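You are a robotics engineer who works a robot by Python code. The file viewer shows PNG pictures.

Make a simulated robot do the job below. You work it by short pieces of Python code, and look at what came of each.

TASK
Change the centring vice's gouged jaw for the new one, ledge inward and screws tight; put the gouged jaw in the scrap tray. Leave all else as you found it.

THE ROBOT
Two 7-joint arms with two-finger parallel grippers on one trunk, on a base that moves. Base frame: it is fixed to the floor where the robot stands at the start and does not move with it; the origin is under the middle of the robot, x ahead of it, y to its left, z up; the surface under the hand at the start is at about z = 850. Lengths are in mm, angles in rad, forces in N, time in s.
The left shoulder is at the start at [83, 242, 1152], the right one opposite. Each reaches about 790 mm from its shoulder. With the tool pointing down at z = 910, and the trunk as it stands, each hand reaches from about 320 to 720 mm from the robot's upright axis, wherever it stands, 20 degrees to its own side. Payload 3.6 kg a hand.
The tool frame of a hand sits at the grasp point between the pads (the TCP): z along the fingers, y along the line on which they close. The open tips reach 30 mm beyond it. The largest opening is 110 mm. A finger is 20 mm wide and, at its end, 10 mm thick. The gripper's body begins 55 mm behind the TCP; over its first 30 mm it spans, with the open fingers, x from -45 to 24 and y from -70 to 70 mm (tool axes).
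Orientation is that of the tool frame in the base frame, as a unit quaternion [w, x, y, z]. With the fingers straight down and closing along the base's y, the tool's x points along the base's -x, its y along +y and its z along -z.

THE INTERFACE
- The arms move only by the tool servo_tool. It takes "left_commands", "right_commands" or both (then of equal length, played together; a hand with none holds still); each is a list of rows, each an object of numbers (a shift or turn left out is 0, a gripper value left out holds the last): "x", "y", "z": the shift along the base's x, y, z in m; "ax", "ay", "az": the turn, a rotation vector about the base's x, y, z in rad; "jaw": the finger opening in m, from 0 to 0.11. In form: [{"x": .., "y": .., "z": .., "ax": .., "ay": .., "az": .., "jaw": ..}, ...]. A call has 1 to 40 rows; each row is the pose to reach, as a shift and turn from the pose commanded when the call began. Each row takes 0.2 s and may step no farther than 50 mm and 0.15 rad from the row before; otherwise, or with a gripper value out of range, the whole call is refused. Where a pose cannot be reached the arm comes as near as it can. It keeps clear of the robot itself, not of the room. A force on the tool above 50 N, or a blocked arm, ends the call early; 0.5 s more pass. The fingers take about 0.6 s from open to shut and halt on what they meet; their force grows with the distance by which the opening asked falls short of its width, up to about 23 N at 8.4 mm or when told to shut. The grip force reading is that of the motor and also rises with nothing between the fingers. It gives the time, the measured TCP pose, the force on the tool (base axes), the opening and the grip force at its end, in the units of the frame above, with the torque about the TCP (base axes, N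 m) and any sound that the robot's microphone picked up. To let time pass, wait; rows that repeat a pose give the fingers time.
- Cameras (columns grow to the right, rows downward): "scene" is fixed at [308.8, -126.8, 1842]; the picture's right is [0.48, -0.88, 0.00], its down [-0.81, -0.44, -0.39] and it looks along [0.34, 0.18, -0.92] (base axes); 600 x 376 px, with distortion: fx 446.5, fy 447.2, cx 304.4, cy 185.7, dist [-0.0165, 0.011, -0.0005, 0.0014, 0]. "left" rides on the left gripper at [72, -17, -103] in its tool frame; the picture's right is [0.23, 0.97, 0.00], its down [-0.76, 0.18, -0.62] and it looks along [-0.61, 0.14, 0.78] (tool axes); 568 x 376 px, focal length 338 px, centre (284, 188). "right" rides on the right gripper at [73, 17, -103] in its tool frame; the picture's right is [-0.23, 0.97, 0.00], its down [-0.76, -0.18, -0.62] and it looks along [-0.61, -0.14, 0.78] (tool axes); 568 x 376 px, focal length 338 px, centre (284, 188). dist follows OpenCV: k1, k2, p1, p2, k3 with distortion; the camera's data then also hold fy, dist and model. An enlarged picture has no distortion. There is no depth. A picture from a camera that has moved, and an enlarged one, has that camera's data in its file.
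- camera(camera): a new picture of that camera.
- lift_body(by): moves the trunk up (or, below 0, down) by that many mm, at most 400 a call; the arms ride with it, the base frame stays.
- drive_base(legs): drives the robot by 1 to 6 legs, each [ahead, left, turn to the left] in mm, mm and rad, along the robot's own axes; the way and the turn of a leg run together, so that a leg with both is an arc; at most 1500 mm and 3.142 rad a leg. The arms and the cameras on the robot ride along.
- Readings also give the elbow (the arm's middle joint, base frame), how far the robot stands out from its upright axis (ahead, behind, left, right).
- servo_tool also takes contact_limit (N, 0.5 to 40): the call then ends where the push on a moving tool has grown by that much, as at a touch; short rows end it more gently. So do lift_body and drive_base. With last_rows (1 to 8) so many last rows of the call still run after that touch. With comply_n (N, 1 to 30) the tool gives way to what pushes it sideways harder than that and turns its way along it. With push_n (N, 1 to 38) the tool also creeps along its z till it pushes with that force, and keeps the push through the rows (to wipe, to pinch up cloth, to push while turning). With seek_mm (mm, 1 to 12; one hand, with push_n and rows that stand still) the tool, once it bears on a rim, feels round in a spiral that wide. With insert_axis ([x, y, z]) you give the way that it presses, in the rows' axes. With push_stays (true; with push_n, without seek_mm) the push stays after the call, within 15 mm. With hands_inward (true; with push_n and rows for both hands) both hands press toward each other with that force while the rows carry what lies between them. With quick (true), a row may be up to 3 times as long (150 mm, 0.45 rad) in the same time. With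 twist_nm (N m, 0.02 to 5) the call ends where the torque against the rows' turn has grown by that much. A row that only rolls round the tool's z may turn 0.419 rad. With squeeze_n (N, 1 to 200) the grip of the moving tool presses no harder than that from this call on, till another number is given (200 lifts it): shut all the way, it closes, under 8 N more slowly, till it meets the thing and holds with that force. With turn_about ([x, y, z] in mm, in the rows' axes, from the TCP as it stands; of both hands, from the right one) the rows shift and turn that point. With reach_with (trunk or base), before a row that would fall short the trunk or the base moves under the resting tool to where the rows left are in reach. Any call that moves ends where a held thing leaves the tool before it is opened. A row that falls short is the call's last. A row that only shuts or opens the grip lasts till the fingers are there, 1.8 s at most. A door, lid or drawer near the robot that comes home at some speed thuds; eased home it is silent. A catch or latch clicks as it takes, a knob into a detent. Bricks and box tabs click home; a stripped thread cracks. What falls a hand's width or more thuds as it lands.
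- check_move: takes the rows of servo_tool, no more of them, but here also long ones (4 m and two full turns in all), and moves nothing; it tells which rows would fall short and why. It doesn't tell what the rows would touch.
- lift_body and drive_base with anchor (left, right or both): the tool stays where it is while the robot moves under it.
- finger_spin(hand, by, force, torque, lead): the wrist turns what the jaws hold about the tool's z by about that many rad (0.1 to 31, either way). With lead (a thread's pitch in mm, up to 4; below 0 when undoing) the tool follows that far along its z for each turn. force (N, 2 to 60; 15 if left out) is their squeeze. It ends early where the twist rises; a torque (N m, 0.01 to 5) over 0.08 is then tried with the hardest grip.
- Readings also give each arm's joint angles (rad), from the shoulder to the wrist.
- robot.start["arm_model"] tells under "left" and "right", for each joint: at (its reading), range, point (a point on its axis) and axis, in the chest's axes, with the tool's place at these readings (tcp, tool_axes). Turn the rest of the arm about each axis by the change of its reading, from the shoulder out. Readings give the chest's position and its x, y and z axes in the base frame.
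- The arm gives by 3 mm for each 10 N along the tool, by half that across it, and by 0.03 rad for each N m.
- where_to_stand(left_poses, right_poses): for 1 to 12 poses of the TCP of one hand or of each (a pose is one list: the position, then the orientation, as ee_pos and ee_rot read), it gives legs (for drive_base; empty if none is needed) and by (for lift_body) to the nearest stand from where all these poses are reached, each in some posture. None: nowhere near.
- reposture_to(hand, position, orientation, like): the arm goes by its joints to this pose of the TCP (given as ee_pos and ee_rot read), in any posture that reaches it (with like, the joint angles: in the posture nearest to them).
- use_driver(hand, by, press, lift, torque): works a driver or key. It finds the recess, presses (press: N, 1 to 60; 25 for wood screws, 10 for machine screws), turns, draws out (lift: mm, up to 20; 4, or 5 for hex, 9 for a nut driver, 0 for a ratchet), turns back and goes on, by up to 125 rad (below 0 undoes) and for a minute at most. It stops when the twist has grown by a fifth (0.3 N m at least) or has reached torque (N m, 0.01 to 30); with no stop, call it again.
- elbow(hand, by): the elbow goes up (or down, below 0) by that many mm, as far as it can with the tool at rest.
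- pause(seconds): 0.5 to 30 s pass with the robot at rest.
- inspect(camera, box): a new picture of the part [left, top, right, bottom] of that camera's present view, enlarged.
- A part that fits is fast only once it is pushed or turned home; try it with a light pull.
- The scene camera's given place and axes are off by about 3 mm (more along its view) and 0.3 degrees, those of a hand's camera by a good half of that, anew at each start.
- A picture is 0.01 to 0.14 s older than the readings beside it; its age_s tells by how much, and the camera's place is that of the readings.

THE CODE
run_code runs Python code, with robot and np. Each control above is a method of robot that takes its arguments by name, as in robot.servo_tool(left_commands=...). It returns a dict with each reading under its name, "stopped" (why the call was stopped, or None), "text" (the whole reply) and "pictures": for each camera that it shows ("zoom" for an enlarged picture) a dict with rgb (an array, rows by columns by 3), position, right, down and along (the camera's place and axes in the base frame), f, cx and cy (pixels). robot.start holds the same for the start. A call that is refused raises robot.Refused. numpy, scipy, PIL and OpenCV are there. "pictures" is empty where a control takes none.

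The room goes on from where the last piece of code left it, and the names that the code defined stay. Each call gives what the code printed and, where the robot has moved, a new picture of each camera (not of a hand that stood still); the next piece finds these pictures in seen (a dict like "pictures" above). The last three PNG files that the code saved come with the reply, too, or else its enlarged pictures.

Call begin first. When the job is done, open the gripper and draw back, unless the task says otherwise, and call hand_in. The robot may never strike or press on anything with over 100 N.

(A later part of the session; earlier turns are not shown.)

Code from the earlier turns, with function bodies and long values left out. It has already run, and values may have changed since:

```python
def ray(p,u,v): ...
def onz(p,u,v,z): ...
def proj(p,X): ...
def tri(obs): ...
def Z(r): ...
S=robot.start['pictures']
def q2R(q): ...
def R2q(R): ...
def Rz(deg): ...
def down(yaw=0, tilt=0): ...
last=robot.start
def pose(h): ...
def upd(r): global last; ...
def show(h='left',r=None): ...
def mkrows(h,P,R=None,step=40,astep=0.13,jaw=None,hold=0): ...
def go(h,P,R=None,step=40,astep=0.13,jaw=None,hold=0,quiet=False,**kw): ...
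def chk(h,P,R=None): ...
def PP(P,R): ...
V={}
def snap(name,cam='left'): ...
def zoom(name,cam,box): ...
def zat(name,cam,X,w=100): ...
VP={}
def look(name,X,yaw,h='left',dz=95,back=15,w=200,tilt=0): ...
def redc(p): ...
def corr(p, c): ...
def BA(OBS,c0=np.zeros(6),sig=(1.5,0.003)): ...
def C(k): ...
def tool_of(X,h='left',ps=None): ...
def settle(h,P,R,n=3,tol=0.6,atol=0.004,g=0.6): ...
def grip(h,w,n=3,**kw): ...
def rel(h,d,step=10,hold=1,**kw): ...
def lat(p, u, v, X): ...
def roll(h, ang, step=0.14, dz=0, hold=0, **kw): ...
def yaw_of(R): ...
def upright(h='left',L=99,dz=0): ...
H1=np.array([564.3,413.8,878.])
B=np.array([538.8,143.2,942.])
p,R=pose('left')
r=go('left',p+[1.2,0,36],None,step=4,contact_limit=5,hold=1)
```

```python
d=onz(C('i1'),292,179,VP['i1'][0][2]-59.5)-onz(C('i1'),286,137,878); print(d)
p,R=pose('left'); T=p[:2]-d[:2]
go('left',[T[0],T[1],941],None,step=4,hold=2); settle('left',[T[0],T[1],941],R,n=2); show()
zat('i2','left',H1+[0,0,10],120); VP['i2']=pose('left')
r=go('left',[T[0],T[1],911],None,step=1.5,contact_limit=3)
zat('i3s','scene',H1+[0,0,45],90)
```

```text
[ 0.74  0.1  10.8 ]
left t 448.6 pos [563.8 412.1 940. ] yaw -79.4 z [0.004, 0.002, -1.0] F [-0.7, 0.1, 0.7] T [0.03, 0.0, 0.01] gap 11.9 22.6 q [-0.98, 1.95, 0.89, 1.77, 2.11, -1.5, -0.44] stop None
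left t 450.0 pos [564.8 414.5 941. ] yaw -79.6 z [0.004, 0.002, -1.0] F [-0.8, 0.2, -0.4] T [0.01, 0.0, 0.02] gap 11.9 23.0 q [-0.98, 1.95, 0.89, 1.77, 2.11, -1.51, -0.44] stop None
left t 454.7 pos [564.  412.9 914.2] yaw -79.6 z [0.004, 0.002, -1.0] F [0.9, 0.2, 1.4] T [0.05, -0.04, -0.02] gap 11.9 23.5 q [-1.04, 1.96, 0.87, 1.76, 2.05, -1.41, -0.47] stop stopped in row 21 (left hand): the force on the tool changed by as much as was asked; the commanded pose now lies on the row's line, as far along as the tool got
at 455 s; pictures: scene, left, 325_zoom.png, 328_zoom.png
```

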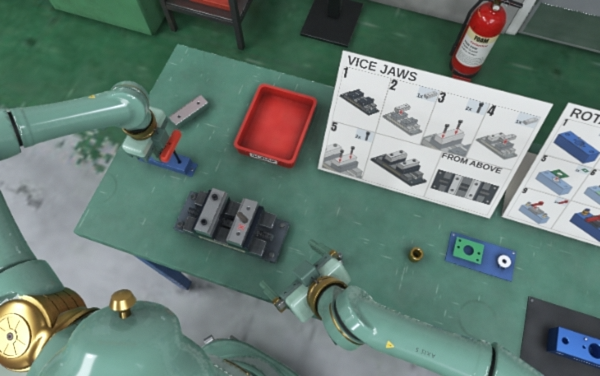

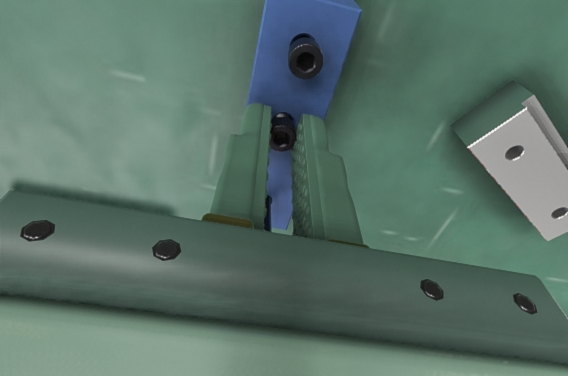

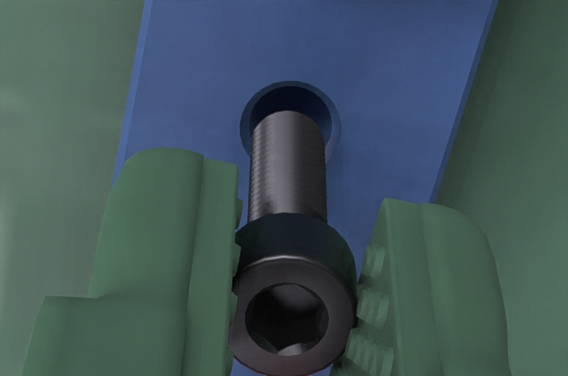

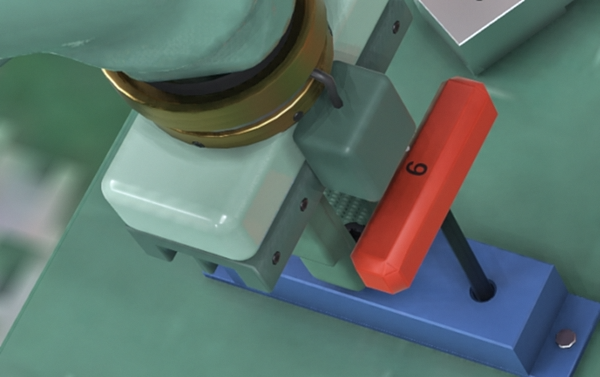

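```python
PARK1=pose('left')
grip('left',22,n=3)
rel('left',[0,0,30],step=10)
snap('parked')
rel('left',[0,0,85],step=30)
M=np.array([509.6,137.9]); JY=10.5
e=np.array([np.cos(np.radians(JY)),np.sin(np.radians(JY))]); nrm=np.array([-e[1],e[0]])
G=M+3.3*nrm
go('left',[G[0],G[1],1030],down(JY),jaw=48,hold=2)
go('left',[G[0],G[1],1000],down(JY),hold=2); settle('left',[G[0],G[1],1000],down(JY),n=2);show()
zat('j0r','right',[M[0],M[1],915],200)
zat('j0','left',[M[0],M[1],930],260); VP['j0']=pose('left')
```

```text
left t 455.6 pos [563.9 412.7 914.1] yaw -79.4 z [0.004, 0.002, -1.0] F [-0.2, 0.6, -0.4] T [0.0, 0.0, 0.02] gap 21.7 0.0 q [-1.04, 1.97, 0.86, 1.76, 2.05, -1.41, -0.46] stop None
left t 456.9 pos [564.1 414.6 944.5] yaw -79.4 z [0.004, 0.002, -1.0] F [0.2, 0.1, -0.5] T [0.01, 0.01, -0.02] gap 21.7 0.1 q [-0.95, 1.95, 0.86, 1.77, 2.12, -1.5, -0.44] stop None
left t 458.0 pos [ 565.3  414.5 1029. ] yaw -79.4 z [0.004, 0.002, -1.0] F [0.2, 0.4, -1.1] T [0.02, -0.01, -0.01] gap 21.7 0.0 q [-0.64, 1.99, 0.74, 1.77, 2.35, -1.7, -0.4] stop None
left t 461.2 pos [ 508.5  139.6 1030.2] yaw 10.2 z [-0.001, -0.008, -1.0] F [-0.4, 0.1, -0.6] T [0.01, -0.02, 0.0] gap 47.5 0.0 q [-0.77, 2.57, 0.98, 2.1, 2.35, -1.36, 1.84] stop None
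left t 462.0 pos [ 506.7  142.1 1001.1] yaw 10.8 z [0.003, 0.006, -1.0] F [-0.5, -0.5, -0.1] T [0.0, -0.04, 0.01] gap 47.5 0.0 q [-0.85, 2.56, 0.98, 2.12, 2.24, -1.34, 1.9] stop None
left t 463.4 pos [508.4 139.8 999. ] yaw 10.2 z [-0.004, -0.004, -1.0] F [-0.7, 0.2, -0.7] T [0.02, -0.01, -0.03] gap 47.5 0.0 q [-0.86, 2.56, 0.99, 2.11, 2.24, -1.34, 1.88] stop None
at 463 s; pictures: scene, left, 339_zoom.png, 341_zoom.png
```

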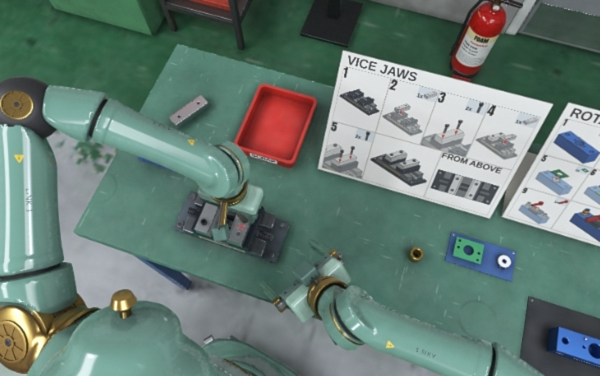

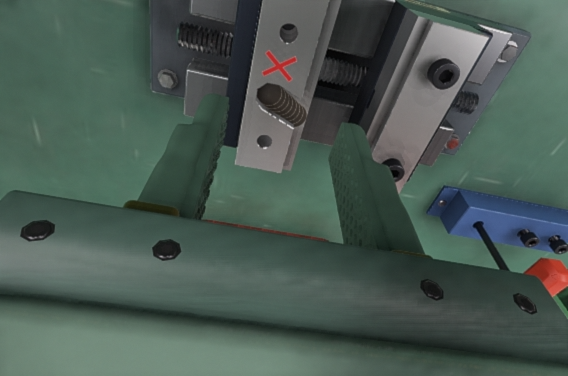

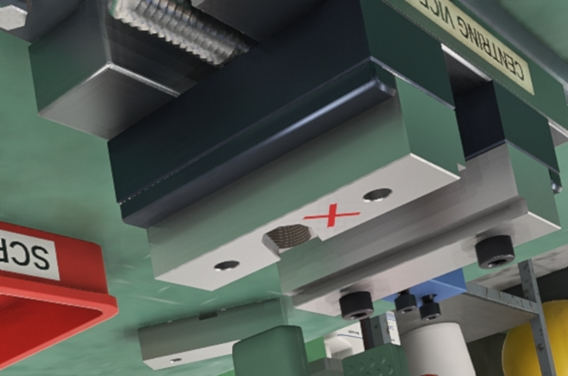

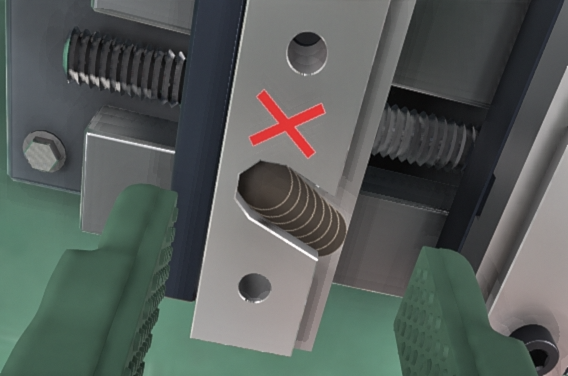

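```python
print(onz(C('j0'),307,54,933.4),onz(C('j0'),255,288,933.4))
r=go('left',[G[0],G[1],965],down(JY),step=10,hold=1)
r=go('left',[G[0],G[1],949],down(JY),step=3,hold=1,contact_limit=4)
settle('left',[G[0],G[1],949],down(JY),n=2);show()
grip('left',0,n=5,squeeze_n=200)
OLDG=pose('left'); snap('j1'); VP['j1']=pose('left')
zoom('j1z','left',[134,0,434,200])
zat('j1r','right',[M[0],M[1],915],200)
```

```text
[480.15 131.89 933.4 ] [539.28 143.37 933.4 ]
left t 464.9 pos [511.  141.9 966. ] yaw 10.6 z [0.0, 0.0, -1.0] F [0.1, -0.6, 0.3] T [0.0, 0.0, 0.04] gap 47.5 0.1 q [-0.95, 2.56, 0.98, 2.1, 2.13, -1.31, 1.92] stop None
left t 466.5 pos [509.2 139.3 950.2] yaw 10.7 z [0.0, 0.0, -1.0] F [0.6, -0.3, -0.5] T [0.02, -0.01, -0.02] gap 47.5 0.0 q [-1.05, 2.56, 1.0, 2.09, 2.05, -1.32, 1.96] stop None
left t 467.2 pos [509.1 141.3 948.8] yaw 10.6 z [0.0, 0.0, -1.0] F [0.0, 0.6, -0.2] T [-0.03, -0.01, -0.01] gap 47.5 0.1 q [-1.04, 2.55, 1.0, 2.1, 2.05, -1.31, 1.95] stop None
left t 468.6 pos [508.6 141.6 948.1] yaw 10.6 z [0.0, 0.0, -1.0] F [-1.2, 0.7, 0.1] T [0.01, -0.01, 0.0] gap 35.0 22.3 q [-1.04, 2.56, 1.0, 2.09, 2.05, -1.31, 1.95] stop None
at 469 s; pictures: scene, left, 348_zoom.png, 350_zoom.png
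```

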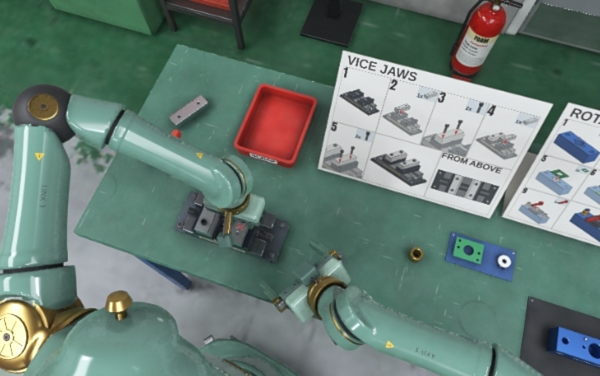

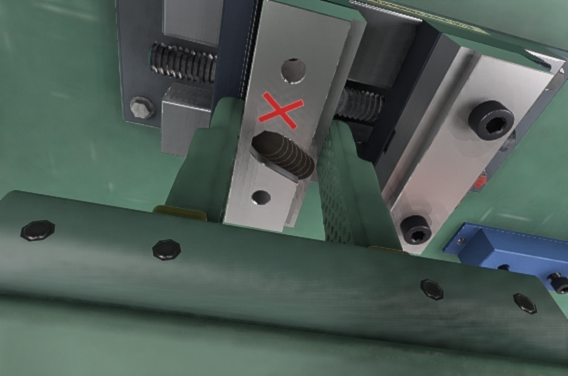

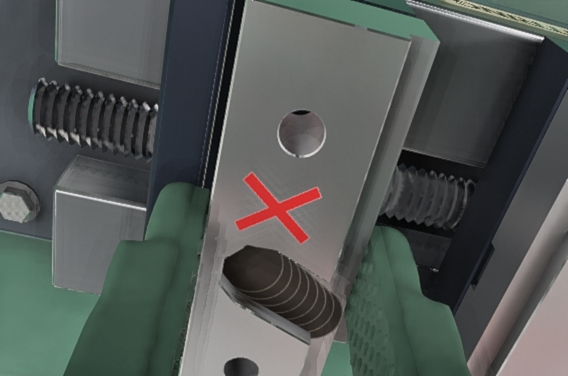

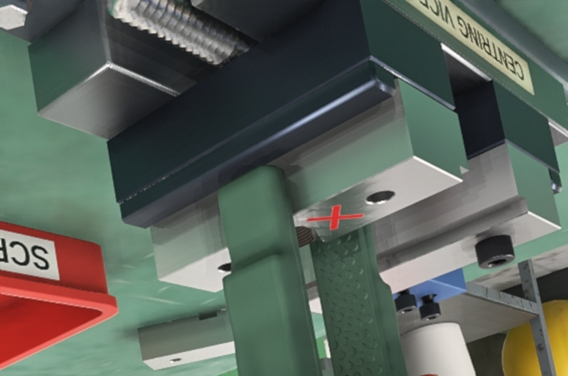

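```python
r=rel('left',[0,0,14],step=2,contact_limit=14,hold=3)
zat('j2r','right',[M[0],M[1],915],200)
r=rel('left',[0,0,46],step=8,hold=3)
snap('j2')
chk('left',[750,203,1005],down(JY)); chk('left',[750,203,893],down(JY))
print([tri([(S['scene'],*a),(V['f2'],*b)]) for a,b in []])
```

```text
left t 470.8 pos [508.6 141.8 964.2] yaw 10.6 z [0.0, 0.0, -1.0] F [-0.5, 0.1, -2.0] T [-0.01, 0.0, -0.01] gap 35.0 23.3 q [-1.0, 2.55, 1.0, 2.1, 2.09, -1.33, 1.94] stop None
left t 472.7 pos [ 508.2  141.5 1008.4] yaw 10.6 z [0.0, 0.0, -1.0] F [-0.9, 0.0, -2.0] T [0.02, 0.0, 0.01] gap 35.0 22.9 q [-0.9, 2.54, 1.04, 2.11, 2.24, -1.4, 1.92] stop None
left hand would fall short: row 3, 4, 5 (row 3: joint 1, 2 at its end (1 is at the shoulder); short by 13.0 mm and 0.0 rad; another posture of the arm reaches the last pose; with reach_with the robot looks for a place from which the rows are in reach)
left hand would fall short: row 3, 4, 5 (row 3: joint 1, 2 at its end (1 is at the shoulder); short by 50.0 mm and 0.0 rad; another posture of the arm reaches the last pose; with reach_with the robot looks for a place from which the rows are in reach)
[]
at 473 s; pictures: scene, left, 354_zoom.png
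```

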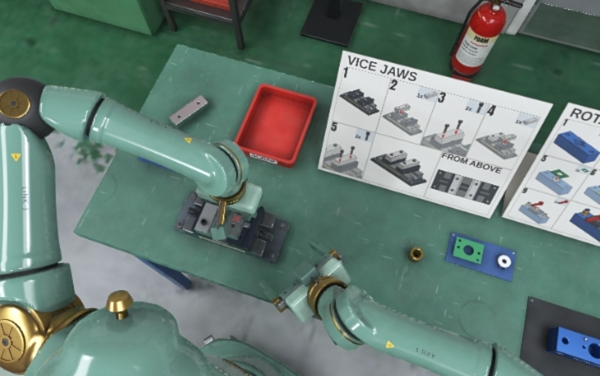

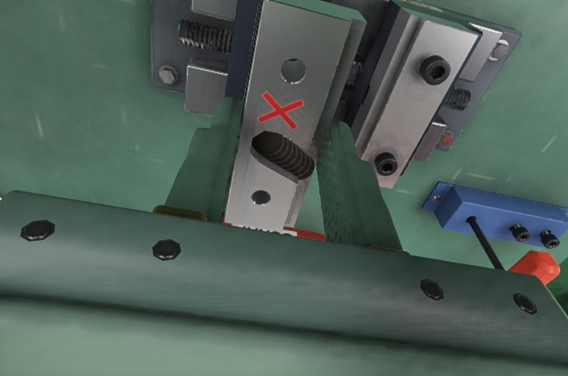

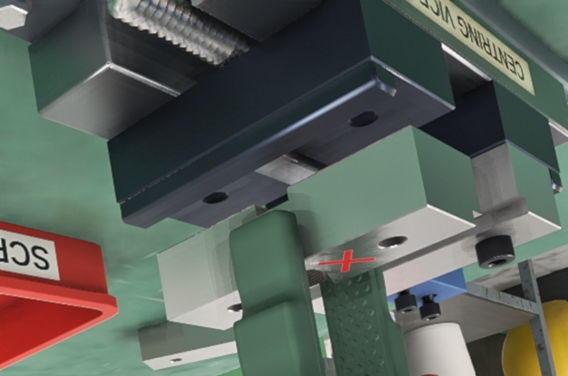

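```python
r=upd(robot.lift_body(by=-110,anchor='both')); print(r['text'])
chk('left',[750,203,1005],down(JY)); chk('left',[750,203,893],down(JY))
```

```text
time: 473.9
left_ee_pos: [508.7, 142.1, 1009.8]
left_ee_rot: [0.0, -0.092, 0.996, 0.0]
left_contact_force: [0.3, -0.3, -2.8]
left_torque: [-0.01, -0.03, 0.01]
left_finger_gap: 35.0
left_gripper_force: 22.9
left_joint angles: [-0.791, 2.512, 1.082, 2.136, 2.351, -1.47, 1.943]
left_elbow: [413.1, 402.0, 1281.4]
right_ee_pos: [454.7, -24.2, 1020.2]
right_ee_rot: [0.312, -0.528, 0.758, 0.222]
right_contact_force: [-0.1, 0.5, -0.5]
right_torque: [-0.02, 0.0, 0.01]
right_finger_gap: 109.9
right_gripper_force: 0.1
right_joint angles: [1.864, 0.764, -1.627, 2.508, -2.25, 1.002, -2.702]
right_elbow: [429.0, -438.1, 1168.1]
right hand out of reach, approached as far as the arm can: row 1
trunk travel left (down, up): [-261.0, 503.0]
robot x, y, heading: [100.0, -0.5, -0.003]
stands out: [461.0, 290.0, 477.0, 500.0]
chest position: [166.2, 0.2, 1146.8]
chest axes: [[0.9827, -0.0032, -0.1853], [0.0033, 1.0, 0.0], [0.1853, -0.0006, 0.9827]]
left hand would fall short: row 4, 5 (row 4: joint 1, 2 at its end (1 is at the shoulder); short by 39.0 mm and 0.0 rad; another posture of the arm reaches the last pose; with reach_with the robot looks for a place from which the rows are in reach)
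left hand would fall short: row 3, 4, 5 (row 3: joint 1, 2 at its end (1 is at the shoulder); short by 10.0 mm and 0.0 rad; another posture of the arm reaches the last pose; with reach_with the robot looks for a place from which the rows are in reach)
at 474 s; pictures: scene
```

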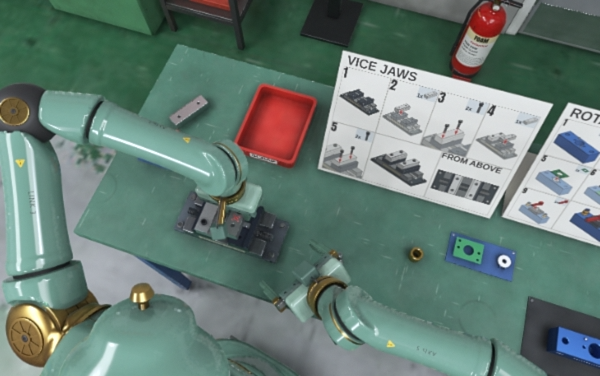

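```python
go('right',[480,-110,1170],down(40,-20),hold=1)
r=upd(robot.lift_body(by=-110,anchor='left')); print(r['text'])
chk('left',[750,203,1005],down(JY)); chk('left',[750,203,893],down(JY))
```

```text
right t 475.6 pos [ 480.7 -108.3 1171.3] yaw 39.8 z [0.259, 0.223, -0.94] F [-0.9, 0.3, -0.4] T [0.02, 0.0, -0.01] gap 109.9 0.0 q [2.4, 0.74, -1.51, 2.16, -1.67, 1.74, -2.89] stop None
time: 478.0
left_ee_pos: [508.2, 141.4, 1011.0]
left_ee_rot: [0.001, -0.092, 0.996, 0.0]
left_contact_force: [0.2, -0.6, -1.9]
left_torque: [-0.03, -0.03, -0.01]
left_finger_gap: 35.0
left_gripper_force: 22.7
left_joint angles: [-0.38, 2.475, 1.201, 2.145, 2.765, -1.702, 2.002]
left_elbow: [409.1, 410.9, 1224.6]
right_ee_pos: [478.2, -108.6, 1061.7]
right_ee_rot: [0.162, -0.335, 0.926, 0.061]
right_contact_force: [-0.2, -0.1, 0.3]
right_torque: [-0.01, 0.0, -0.01]
right_finger_gap: 109.9
right_gripper_force: 0.1
right_joint angles: [2.421, 0.731, -1.271, 2.283, -1.726, 1.899, -2.787]
right_elbow: [442.9, -429.0, 1169.0]
trunk travel left (down, up): [-151.0, 613.0]
robot x, y, heading: [99.9, -0.5, -0.003]
stands out: [462.0, 290.0, 484.0, 498.0]
chest position: [211.3, -0.6, 1037.4]
chest axes: [[0.9498, -0.0031, -0.3127], [0.0033, 1.0, 0.0], [0.3127, -0.001, 0.9499]]
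left hand would fall short: row 4, 5 (row 4: joint 2 at its end (1 is at the shoulder); short by 9.0 mm and 0.0 rad; another posture of the arm reaches the last pose; with reach_with the robot looks for a place from which the rows are in reach)
left hand would fall short: row 5 (row 5: joint 1, 2 at its end (1 is at the shoulder); short by 28.0 mm and 0.0 rad; another posture of the arm reaches the last pose; with reach_with the robot looks for a place from which the rows are in reach)
at 478 s; pictures: scene, right
```

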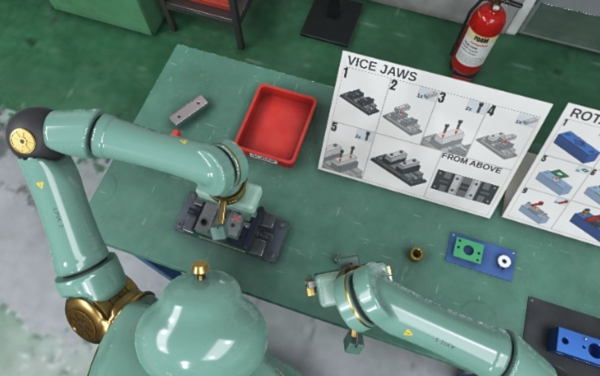

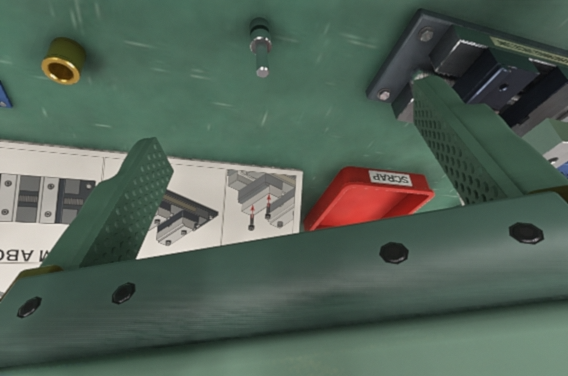

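```python
r=upd(robot.drive_base(legs=[[0,-100,0]],anchor='left')); print(r['text'])
chk('left',[755,203,1005],down(JY)); chk('left',[755,203,893],down(JY))
```

```text
time: 480.6
left_ee_pos: [508.3, 143.6, 1008.4]
left_ee_rot: [0.0, -0.092, 0.996, -0.001]
left_contact_force: [-0.5, 0.2, -1.9]
left_torque: [-0.01, -0.03, -0.02]
left_finger_gap: 35.0
left_gripper_force: 22.7
left_joint angles: [-0.305, 2.15, 1.098, 2.206, 2.786, -1.922, 1.904]
left_elbow: [353.1, 390.7, 1180.7]
right_ee_pos: [479.3, -207.5, 1060.5]
right_ee_rot: [0.161, -0.336, 0.926, 0.063]
right_contact_force: [-0.2, 0.3, 0.0]
right_torque: [-0.03, 0.03, 0.0]
right_finger_gap: 109.9
right_gripper_force: 0.0
right_joint angles: [2.417, 0.731, -1.272, 2.285, -1.728, 1.897, -2.786]
right_elbow: [439.9, -530.6, 1164.1]
trunk travel left (down, up): [-151.0, 613.0]
robot x, y, heading: [99.7, -96.3, -0.001]
stands out: [464.0, 290.0, 559.0, 498.0]
chest position: [211.5, -98.9, 1036.7]
chest axes: [[0.9499, -0.0032, -0.3126], [0.0032, 1.0, -0.0004], [0.3126, -0.0006, 0.9499]]
every row is in reach
every row is in reach
at 481 s; pictures: scene, right
```

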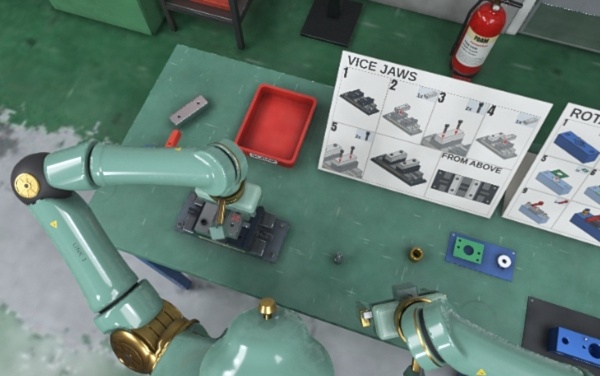

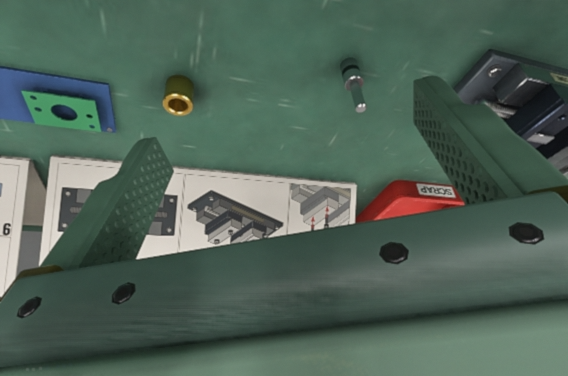

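```python
go('left',[768,206,1005],down(JY),step=30,hold=1); print(last['left_elbow'])
go('left',[768,206,945],down(JY),step=15,hold=1,contact_limit=6); print(last['left_elbow'])
```

```text
left t 483.7 pos [ 759.8  201.4 1006.3] yaw 10.6 z [0.0, 0.0, -1.0] F [0.5, 0.8, -1.0] T [0.01, -0.01, -0.01] gap 35.0 23.0 q [-0.96, 2.56, 1.6, 0.99, 2.56, -2.37, 1.5] stop None
[497.5, 287.4, 1112.4]
left t 486.6 pos [769.4 210.3 945.3] yaw 10.6 z [-0.002, -0.0, -1.0] F [0.1, 0.3, -1.8] T [0.02, 0.0, 0.0] gap 35.0 22.7 q [-1.02, 2.52, 1.51, 1.03, 2.44, -2.14, 1.35] stop None
[499.5, 298.3, 1088.5]
at 487 s; pictures: scene, left
```

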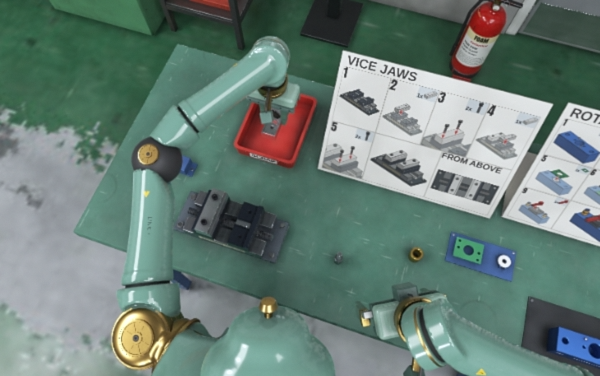

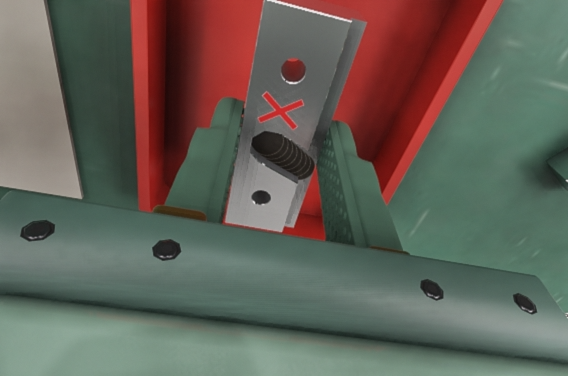

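```python
go('left',[767,207,905],down(JY),step=8,contact_limit=5); print(last['left_elbow'])
r=go('left',[767,207,886],down(JY),step=2,contact_limit=4); print(last['left_elbow'])
print(r['text'].split('chest axes')[1])
```

```text
left t 488.7 pos [766.3 206.5 904.6] yaw 10.6 z [-0.002, -0.0, -1.0] F [0.0, -1.0, -1.7] T [-0.01, 0.0, 0.02] gap 35.0 23.2 q [-1.04, 2.5, 1.39, 1.11, 2.38, -1.95, 1.27] stop None
[492.5, 305.9, 1081.6]
left t 490.9 pos [766.8 207.  892.7] yaw 10.7 z [0.006, -0.001, -1.0] F [0.4, -0.3, -0.8] T [-0.02, -0.06, -0.03] gap 35.0 23.0 q [-1.06, 2.49, 1.39, 1.11, 2.35, -1.92, 1.26] stop stopped in row 9 (left hand): the force on the tool changed by as much as was asked; the commanded pose now lies on the row's line, as far along as the tool got
[493.0, 305.0, 1074.7]
: [[0.9498, -0.0032, -0.3129], [0.0033, 1.0, -0.0001], [0.3129, -0.001, 0.9498]]
stopped in row 9 (left hand): the force on the tool changed by as much as was asked; the commanded pose now lies on the row's line, as far along as the tool got
at 491 s; pictures: scene, left
```

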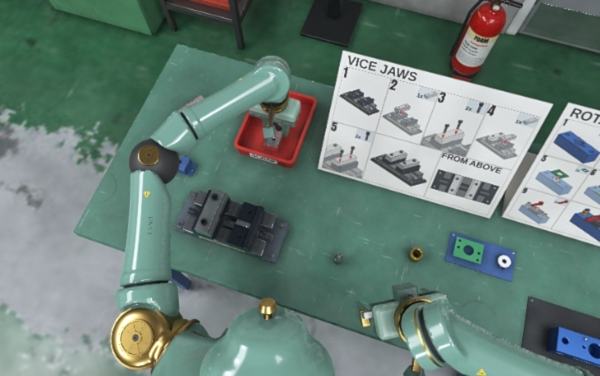

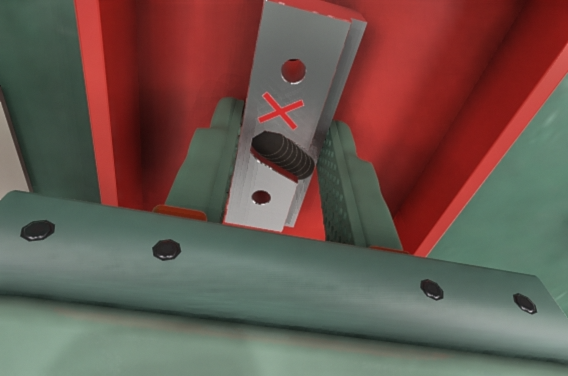

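```python
grip('left',50,n=3)
rel('left',[0,0,115],step=20)
zat('tray','scene',[767,207,870],130)
go('left',[G[0]-10,G[1],1005],down(JY),step=35,hold=2); settle('left',[G[0]-10,G[1],1005],down(JY),n=2); show()
zat('seat','left',[M[0],M[1],908],220); VP['seat']=pose('left')
zat('seats','scene',[M[0],M[1],908],80)
```

```text
left t 492.5 pos [766.7 207.4 892.2] yaw 10.7 z [0.006, -0.001, -1.0] F [0.4, 0.8, 0.4] T [0.02, -0.01, 0.01] gap 50.0 0.0 q [-1.06, 2.49, 1.39, 1.11, 2.35, -1.92, 1.25] stop None
left t 494.2 pos [767.2 206.9 993.4] yaw 10.7 z [0.006, -0.001, -1.0] F [0.1, 0.5, -0.2] T [0.01, 0.01, 0.01] gap 50.0 0.1 q [-0.93, 2.56, 1.49, 0.96, 2.55, -2.25, 1.39] stop None
left t 496.3 pos [ 500.4  142.9 1003.4] yaw 10.6 z [0.006, -0.001, -1.0] F [0.8, -0.4, 0.0] T [0.0, -0.01, 0.02] gap 50.0 0.1 q [-0.59, 2.09, 1.42, 2.25, 2.8, -2.1, 2.1] stop None
left t 497.7 pos [ 498.6  141.8 1004.1] yaw 10.6 z [-0.007, 0.005, -1.0] F [-0.2, 0.1, 0.0] T [0.01, -0.02, -0.01] gap 50.0 0.1 q [-0.58, 2.1, 1.41, 2.24, 2.83, -2.1, 2.11] stop None
at 498 s; pictures: scene, left, 382_zoom.png, 387_zoom.png, 389_zoom.png
```

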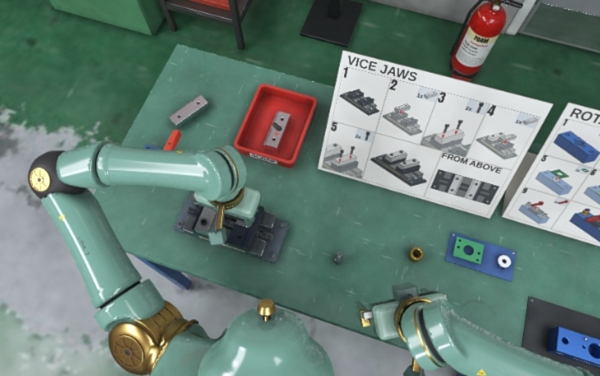

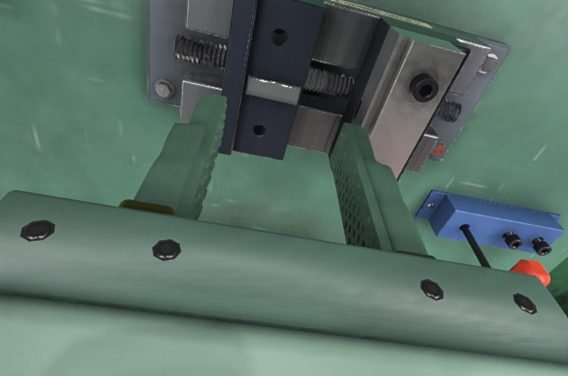

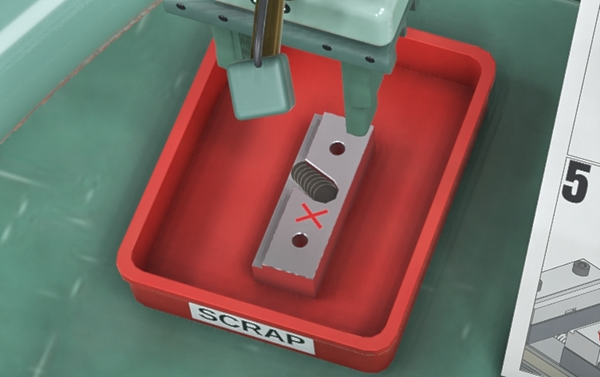

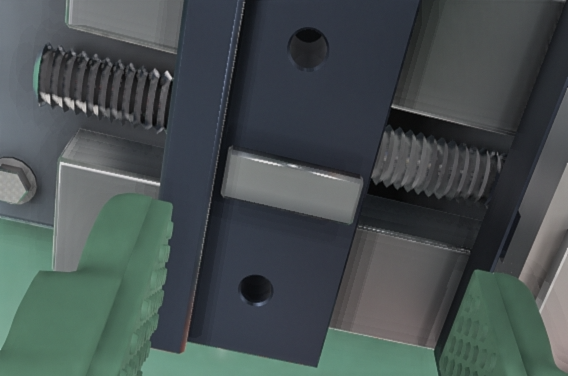

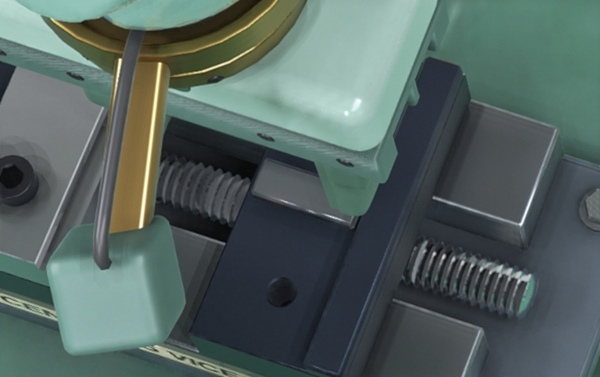

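```python
print(onz(C('seat'),308,49,908.4),onz(C('seat'),256,290,908.4))
NY=-19.4; Gn=np.array([707.5,436.3])
chk('left',[Gn[0],Gn[1],1030],down(NY)); chk('left',[Gn[0],Gn[1],889],down(NY))
rel('left',[0,0,35],step=35)
go('left',[Gn[0],Gn[1],1035],down(NY),step=35,hold=1); print(last['left_elbow'])
go('left',[Gn[0],Gn[1],930],down(NY),step=20,hold=2,contact_limit=8); settle('left',[Gn[0],Gn[1],930],down(NY),n=2); show(); print(last['left_elbow'])
snap('m0'); VP['m0']=pose('left'); zoom('m0z','left',[134,0,434,200])
```

```text
[480.64 132.23 908.4 ] [540.35 143.47 908.4 ]
every row is in reach
every row is in reach
left t 498.7 pos [ 500.   144.  1027.8] yaw 10.7 z [0.0, 0.0, -1.0] F [0.3, -0.5, -0.1] T [0.0, 0.01, -0.01] gap 50.0 0.0 q [-0.12, 2.2, 0.95, 2.19, 2.86, -1.88, 1.82] stop None
left t 501.5 pos [ 705.7  434.6 1035.7] yaw -19.0 z [0.005, -0.007, -1.0] F [0.2, 0.2, -0.2] T [0.02, 0.0, -0.01] gap 50.0 0.1 q [-0.71, 2.37, 1.06, 0.59, 2.72, -2.31, 0.27] stop None
[445.9, 341.6, 1146.8]
left t 506.2 pos [709.2 434.4 931. ] yaw -19.9 z [-0.005, 0.007, -1.0] F [-0.4, -0.1, -0.6] T [0.01, 0.0, -0.02] gap 50.0 0.1 q [-0.81, 2.2, 1.06, 0.9, 2.5, -1.98, 0.21] stop None
left t 507.6 pos [707.6 436.1 929.2] yaw -19.5 z [0.002, -0.002, -1.0] F [-0.1, -0.5, -0.4] T [0.06, -0.02, -0.02] gap 50.0 0.1 q [-0.81, 2.2, 1.06, 0.9, 2.51, -1.97, 0.21] stop None
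[424.6, 378.4, 1097.6]
at 508 s; pictures: scene, left, 399_zoom.png
```

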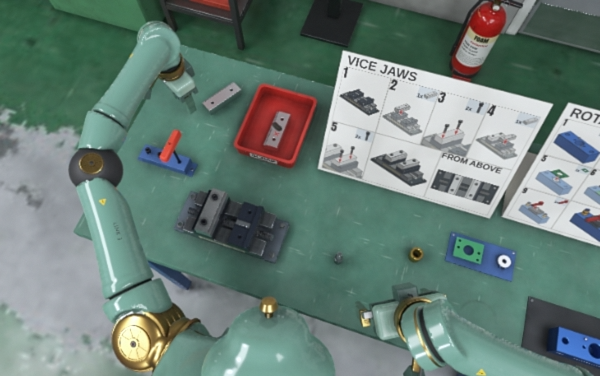

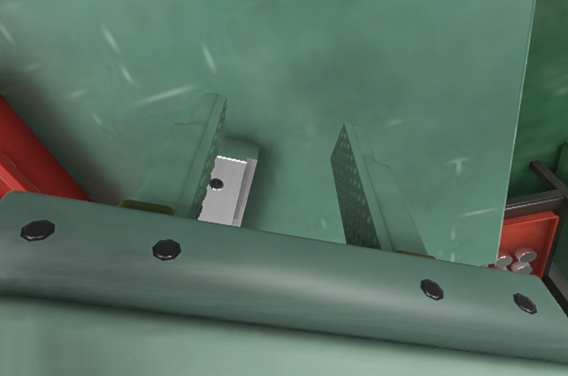

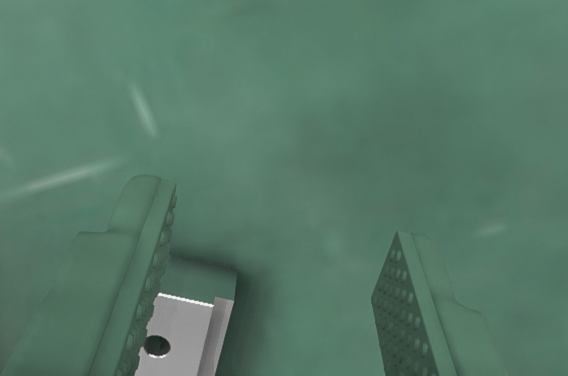

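```python
print(onz(S['scene'],222,96,875),onz(S['scene'],188,110,875))
go('left',[Gn[0],Gn[1]-10,990],down(NY),step=20,hold=2)
zoom('nn0','scene',[180,65,270,125])
upd(robot.pause(seconds=3))
zoom('nn1','scene',[180,65,270,125])
zoom('nn2','scene',[120,60,330,280])
```

```text
[782.58 370.91 875.  ] [706.17 424.19 875.  ]
left t 508.9 pos [707.6 425.9 989.8] yaw -19.3 z [-0.003, 0.007, -1.0] F [-0.1, -0.2, 0.8] T [0.0, -0.01, 0.01] gap 50.0 0.1 q [-0.7, 2.27, 1.03, 0.82, 2.63, -2.14, 0.28] stop None
at 512 s; pictures: scene, left, 402_zoom.png, 404_zoom.png, 405_zoom.png
```

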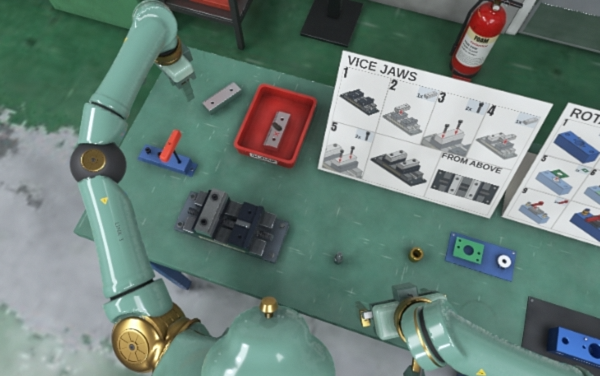

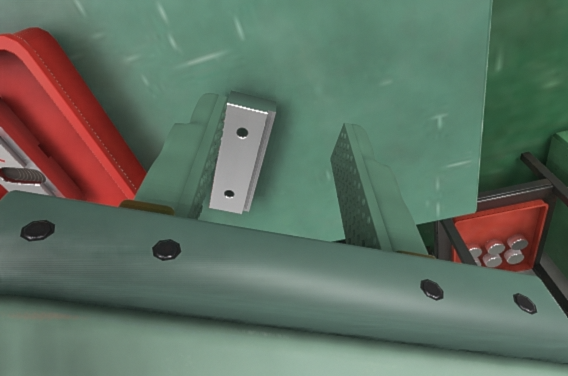

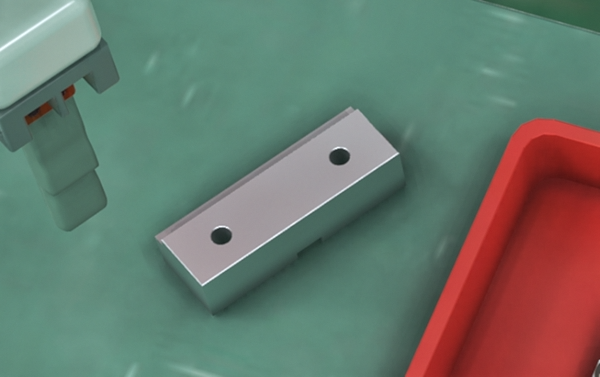

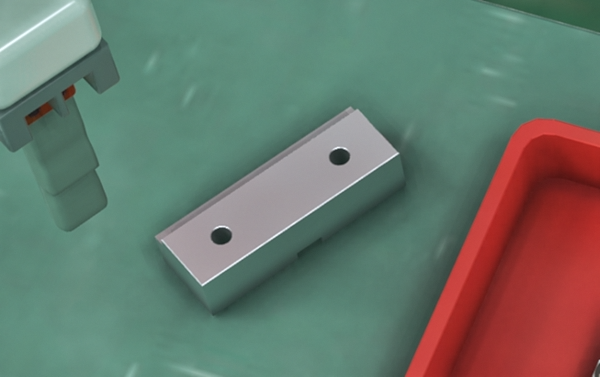

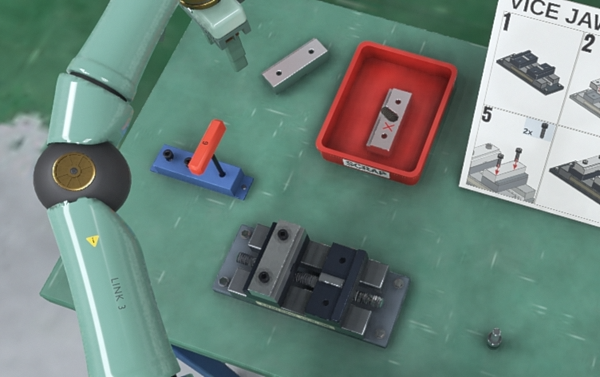

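```python
snap('m1'); a=onz(C('m1'),242,132,875); b=onz(C('m1'),229,194,875)
a2=onz(V['nn1'],221,235,875); b2=onz(V['nn1'],340,156,875)
print(a,b,a2,b2,np.degrees(np.arctan2(*(b-a)[[1,0]])),np.degrees(np.arctan2(*(b2-a2)[[1,0]])))
NY=float(np.degrees(np.arctan2(*(b2-a2)[[1,0]])))+0.3
nn=np.array([-np.sin(np.radians(NY)),np.cos(np.radians(NY))])
Gn=((a+b)/2)[:2]+3.5*nn; print(Gn,NY)
chk('left',[Gn[0],Gn[1],950],down(NY)); chk('left',[Gn[0],Gn[1],889],down(NY))
```

```text
[754.65 392.71 875.  ] [811.46 371.45 875.  ] [754.35 381.98 875.  ] [809.94 359.8  875.  ] -20.516939215595706 -21.751770541460115
[784.34 385.34] -21.451770541460114
left hand would fall short: row 2 (row 2: joint 2 at its end (1 is at the shoulder); short by 23.0 mm and 0.017 rad; the last pose is in reach with the trunk moved by -50.0 mm; with reach_with the robot looks for a place from which the rows are in reach)
every row is in reach
at 512 s; pictures: scene
```

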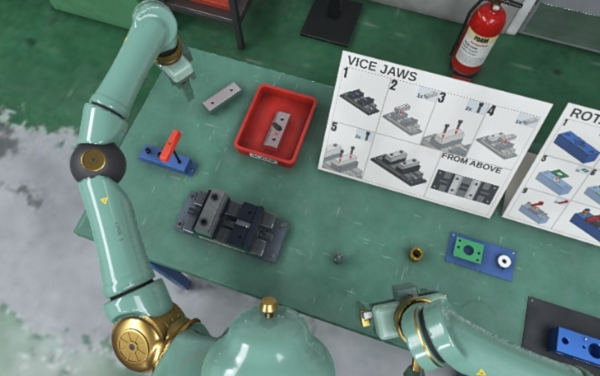

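```python
go('right',[490,-200,1070],down(-60),hold=0)
go('right',[490,-200,1070],down(-160),hold=1)
go('right',[490,-200,1070],down(-185,-12),hold=2)
snap('back','right')
```

```text
right t 515.9 pos [ 487.1 -199.6 1072. ] yaw -60.0 z [-0.004, 0.0, -1.0] F [0.8, -0.2, -0.2] T [0.0, 0.02, 0.01] gap 109.9 0.1 q [2.46, 0.54, -1.37, 1.99, -1.71, 2.24, -1.32] stop None
right t 519.2 pos [ 490.  -200.3 1068.6] yaw -160.1 z [-0.007, -0.005, -1.0] F [0.1, -0.5, 0.9] T [0.01, 0.01, -0.01] gap 109.9 0.0 q [2.37, 0.52, -1.28, 1.99, -1.82, 2.35, 0.39] stop None
right t 520.6 pos [ 490.9 -200.2 1069.5] yaw 175.2 z [-0.197, 0.016, -0.98] F [0.1, -0.4, -0.5] T [-0.02, 0.03, 0.0] gap 109.9 0.1 q [2.3, 0.51, -1.26, 1.89, -1.76, 2.43, 0.75] stop None
at 521 s; pictures: scene, right
```

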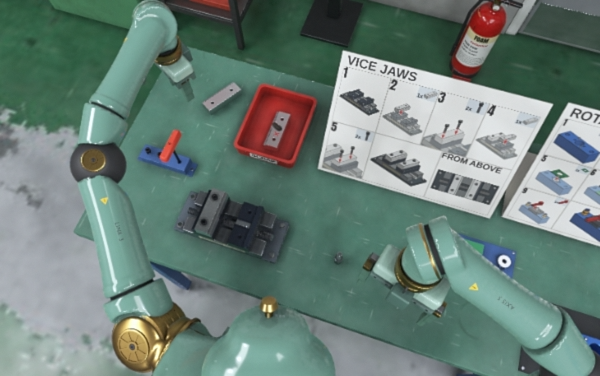

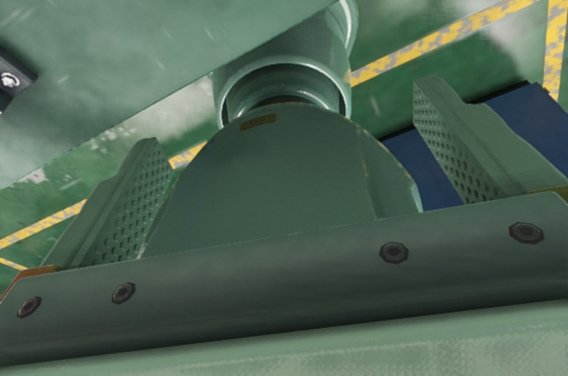

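```python
for q in [(268,102),(225,128),(195,155),(250,50),(330,110)]:
    print(q,onz(V['back'],*q,850),onz(V['back'],*q,810))
print('edge',onz(V['back'],215,68,850),onz(V['back'],0,188,850))
```

```text
(268, 102) [ 372.1  -155.53  850.  ] [ 345.07 -146.41  810.  ]
(225, 128) [355.29 -96.97 850.  ] [326.06 -80.2  810.  ]
(195, 155) [329.06 -43.95 850.  ] [296.41 -20.25 810.  ]
(250, 50) [ 432.68 -159.42  850.  ] [ 413.56 -150.8   810.  ]
(330, 110) [ 338.94 -216.76  850.  ] [ 307.58 -215.63  810.  ]
edge [ 426.84 -120.2   850.  ] [364.07 224.64 850.  ]
at 521 s; pictures: none, as the robot has not moved
```

```python
go('right',[480,-200,1075],down(-100),hold=0)
go('right',[470,-200,1075],down(0),hold=0)
r=upd(robot.drive_base(legs=[[35,0,0]])); print(r['stopped'],r['robot x, y, heading'])
NY=-21.0
chk('left',[Gn[0],Gn[1],950],down(NY))
go('left',[Gn[0],Gn[1],945],down(NY),step=15,hold=2,contact_limit=8); settle('left',[Gn[0],Gn[1],945],down(NY),n=2); show(); print(last['left_elbow'])
snap('m2'); VP['m2']=pose('left'); zoom('m2z','left',[134,0,434,200])
```

```text
right t 523.3 pos [ 480.7 -199.7 1074.8] yaw -99.9 z [-0.005, -0.007, -1.0] F [-0.2, -0.3, -0.7] T [-0.01, 0.01, 0.06] gap 109.9 0.0 q [2.44, 0.53, -1.32, 2.0, -1.73, 2.29, -0.61] stop None
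right t 526.5 pos [ 469.2 -200.5 1074.7] yaw 0.0 z [-0.004, -0.004, -1.0] F [-0.8, 0.2, 0.9] T [0.0, 0.02, 0.01] gap 109.9 0.0 q [2.5, 0.55, -1.36, 2.03, -1.64, 2.22, -2.31] stop None
None [135.6, -101.6, -0.008]
every row is in reach
left t 531.3 pos [782.6 387.1 943.4] yaw -20.7 z [-0.003, -0.004, -1.0] F [-0.2, -0.2, 0.3] T [0.0, -0.01, -0.01] gap 50.0 0.1 q [-0.84, 2.38, 1.04, 0.75, 2.6, -2.0, 0.22] stop None
left t 532.9 pos [783.8 385.5 946.5] yaw -21.1 z [0.0, 0.0, -1.0] F [0.0, 1.0, -0.5] T [0.01, 0.0, 0.0] gap 50.0 0.0 q [-0.84, 2.38, 1.04, 0.75, 2.6, -1.99, 0.22] stop None
[501.3, 336.9, 1110.1]
at 533 s; pictures: scene, right, left, 424_zoom.png
```

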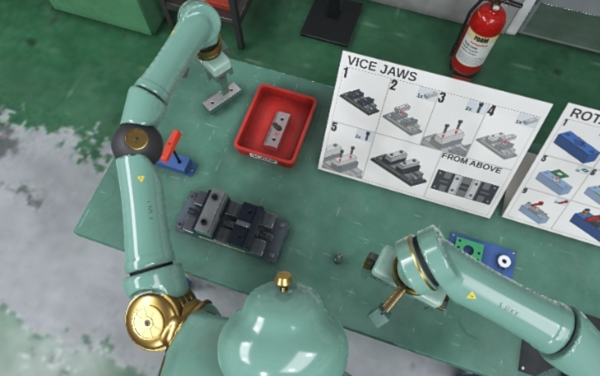

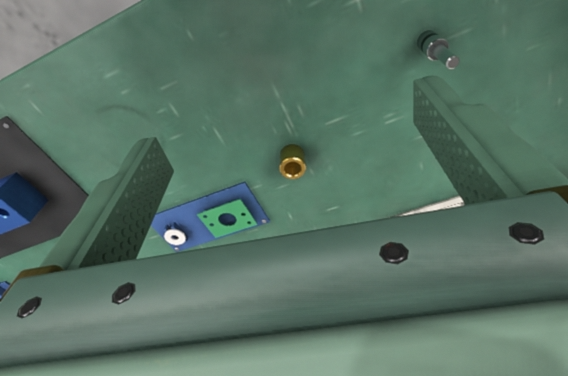

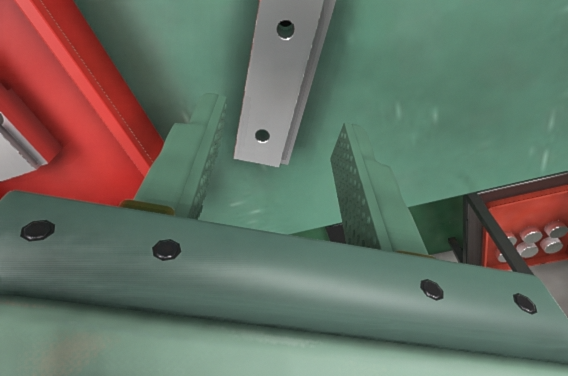

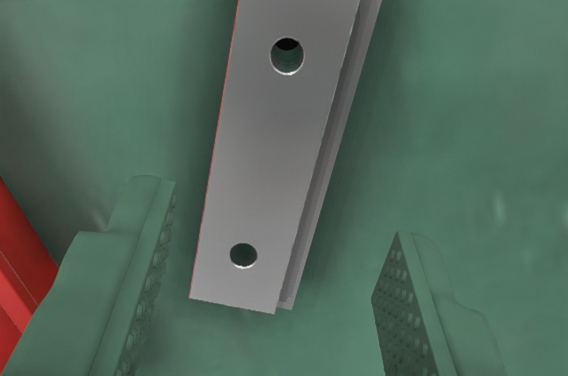

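```python
a=onz(C('m2z'),287,56,875); b=onz(C('m2z'),243,256,875); print(a,b,np.linalg.norm(b-a))
NY=float(np.degrees(np.arctan2(*(b-a)[[1,0]]))); nn=np.array([-np.sin(np.radians(NY)),np.cos(np.radians(NY))])
Gn=((a+b)/2)[:2]+3.5*nn; print(Gn,NY)
oa=tool_of(onz(C('j1'),293,70,933.4),ps=OLDG); ob=tool_of(onz(C('j1'),261,198,933.4),ps=OLDG); print('old in hand',oa,ob)
go('left',[Gn[0],Gn[1],912],down(NY),step=10,hold=1,contact_limit=6)
r=go('left',[Gn[0],Gn[1],889.7],down(NY),step=3,hold=1,contact_limit=4)
settle('left',[Gn[0],Gn[1],889.7],down(NY),n=2);show(); print(last['left_elbow'])
snap('m3')
```

```text
[756.14 393.12 875.  ] [812.28 371.9  875.  ] 60.01047105936522
[785.45 385.79] -20.70590060194133
old in hand [28.59 -2.03 14.7 ] [-32.05  -1.58  14.7 ]
left t 534.6 pos [786.  383.6 911.4] yaw -20.7 z [-0.002, 0.0, -1.0] F [0.1, -0.4, 0.0] T [0.02, 0.01, 0.0] gap 50.0 0.0 q [-0.88, 2.36, 1.03, 0.81, 2.54, -1.89, 0.2] stop None
left t 536.6 pos [784.8 387.2 890.1] yaw -20.7 z [0.0, 0.0, -1.0] F [-0.1, -1.3, -0.8] T [0.01, -0.01, 0.01] gap 50.0 0.0 q [-0.92, 2.35, 1.03, 0.82, 2.52, -1.83, 0.17] stop None
left t 538.0 pos [786.5 384.7 888.5] yaw -20.7 z [0.0, 0.0, -1.0] F [0.0, 0.1, 0.3] T [-0.01, 0.0, 0.0] gap 50.0 0.0 q [-0.92, 2.35, 1.03, 0.82, 2.52, -1.83, 0.17] stop None
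[499.9, 347.8, 1088.1]
at 538 s; pictures: scene, left
```

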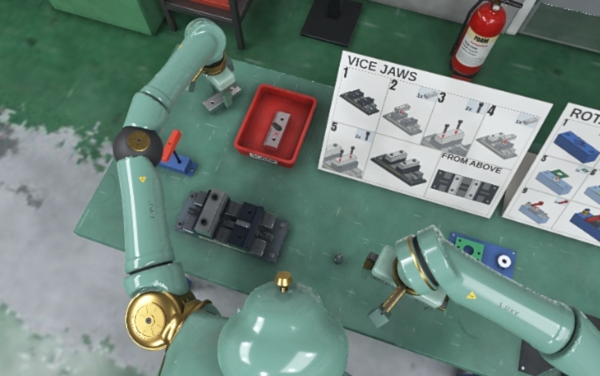

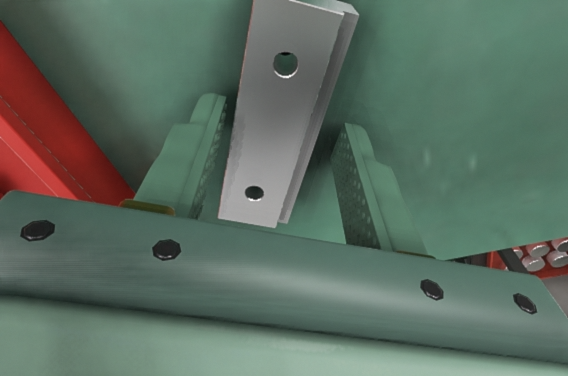

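```python
rel('left',[-0.6,-0.5,0.6],hold=1)
grip('left',0,n=5,squeeze_n=200)
NEWG=pose('left')
r=rel('left',[0,0,20],step=4,hold=2,contact_limit=14)
r=go('left',[Gn[0]-30,Gn[1]-10,980],down(NY),step=15,hold=1)
snap('m4'); VP['m4']=pose('left'); zoom('m4z','left',[134,20,434,220])
```

```text
left t 538.5 pos [786.2 384.4 888.7] yaw -20.7 z [0.0, 0.0, -1.0] F [0.9, 0.0, 0.3] T [-0.01, -0.02, -0.03] gap 50.0 0.0 q [-0.92, 2.35, 1.03, 0.82, 2.52, -1.83, 0.17] stop None
left t 539.9 pos [786.7 384.5 891. ] yaw -20.7 z [0.0, 0.0, -1.0] F [-0.6, -0.5, 0.8] T [0.04, 0.01, -0.02] gap 34.6 22.9 q [-0.92, 2.35, 1.03, 0.82, 2.52, -1.83, 0.17] stop None
left t 541.5 pos [786.4 385.9 909.3] yaw -20.7 z [-0.0, -0.002, -1.0] F [-0.4, -0.1, -2.5] T [-0.01, -0.03, -0.02] gap 34.6 23.3 q [-0.89, 2.36, 1.03, 0.8, 2.55, -1.88, 0.18] stop None
left t 543.1 pos [754.4 375.4 980.8] yaw -20.7 z [-0.002, 0.0, -1.0] F [0.4, -0.1, -1.9] T [0.02, 0.01, -0.01] gap 34.6 23.1 q [-0.72, 2.28, 1.06, 0.97, 2.61, -2.08, 0.39] stop None
at 543 s; pictures: scene, left, 437_zoom.png
```

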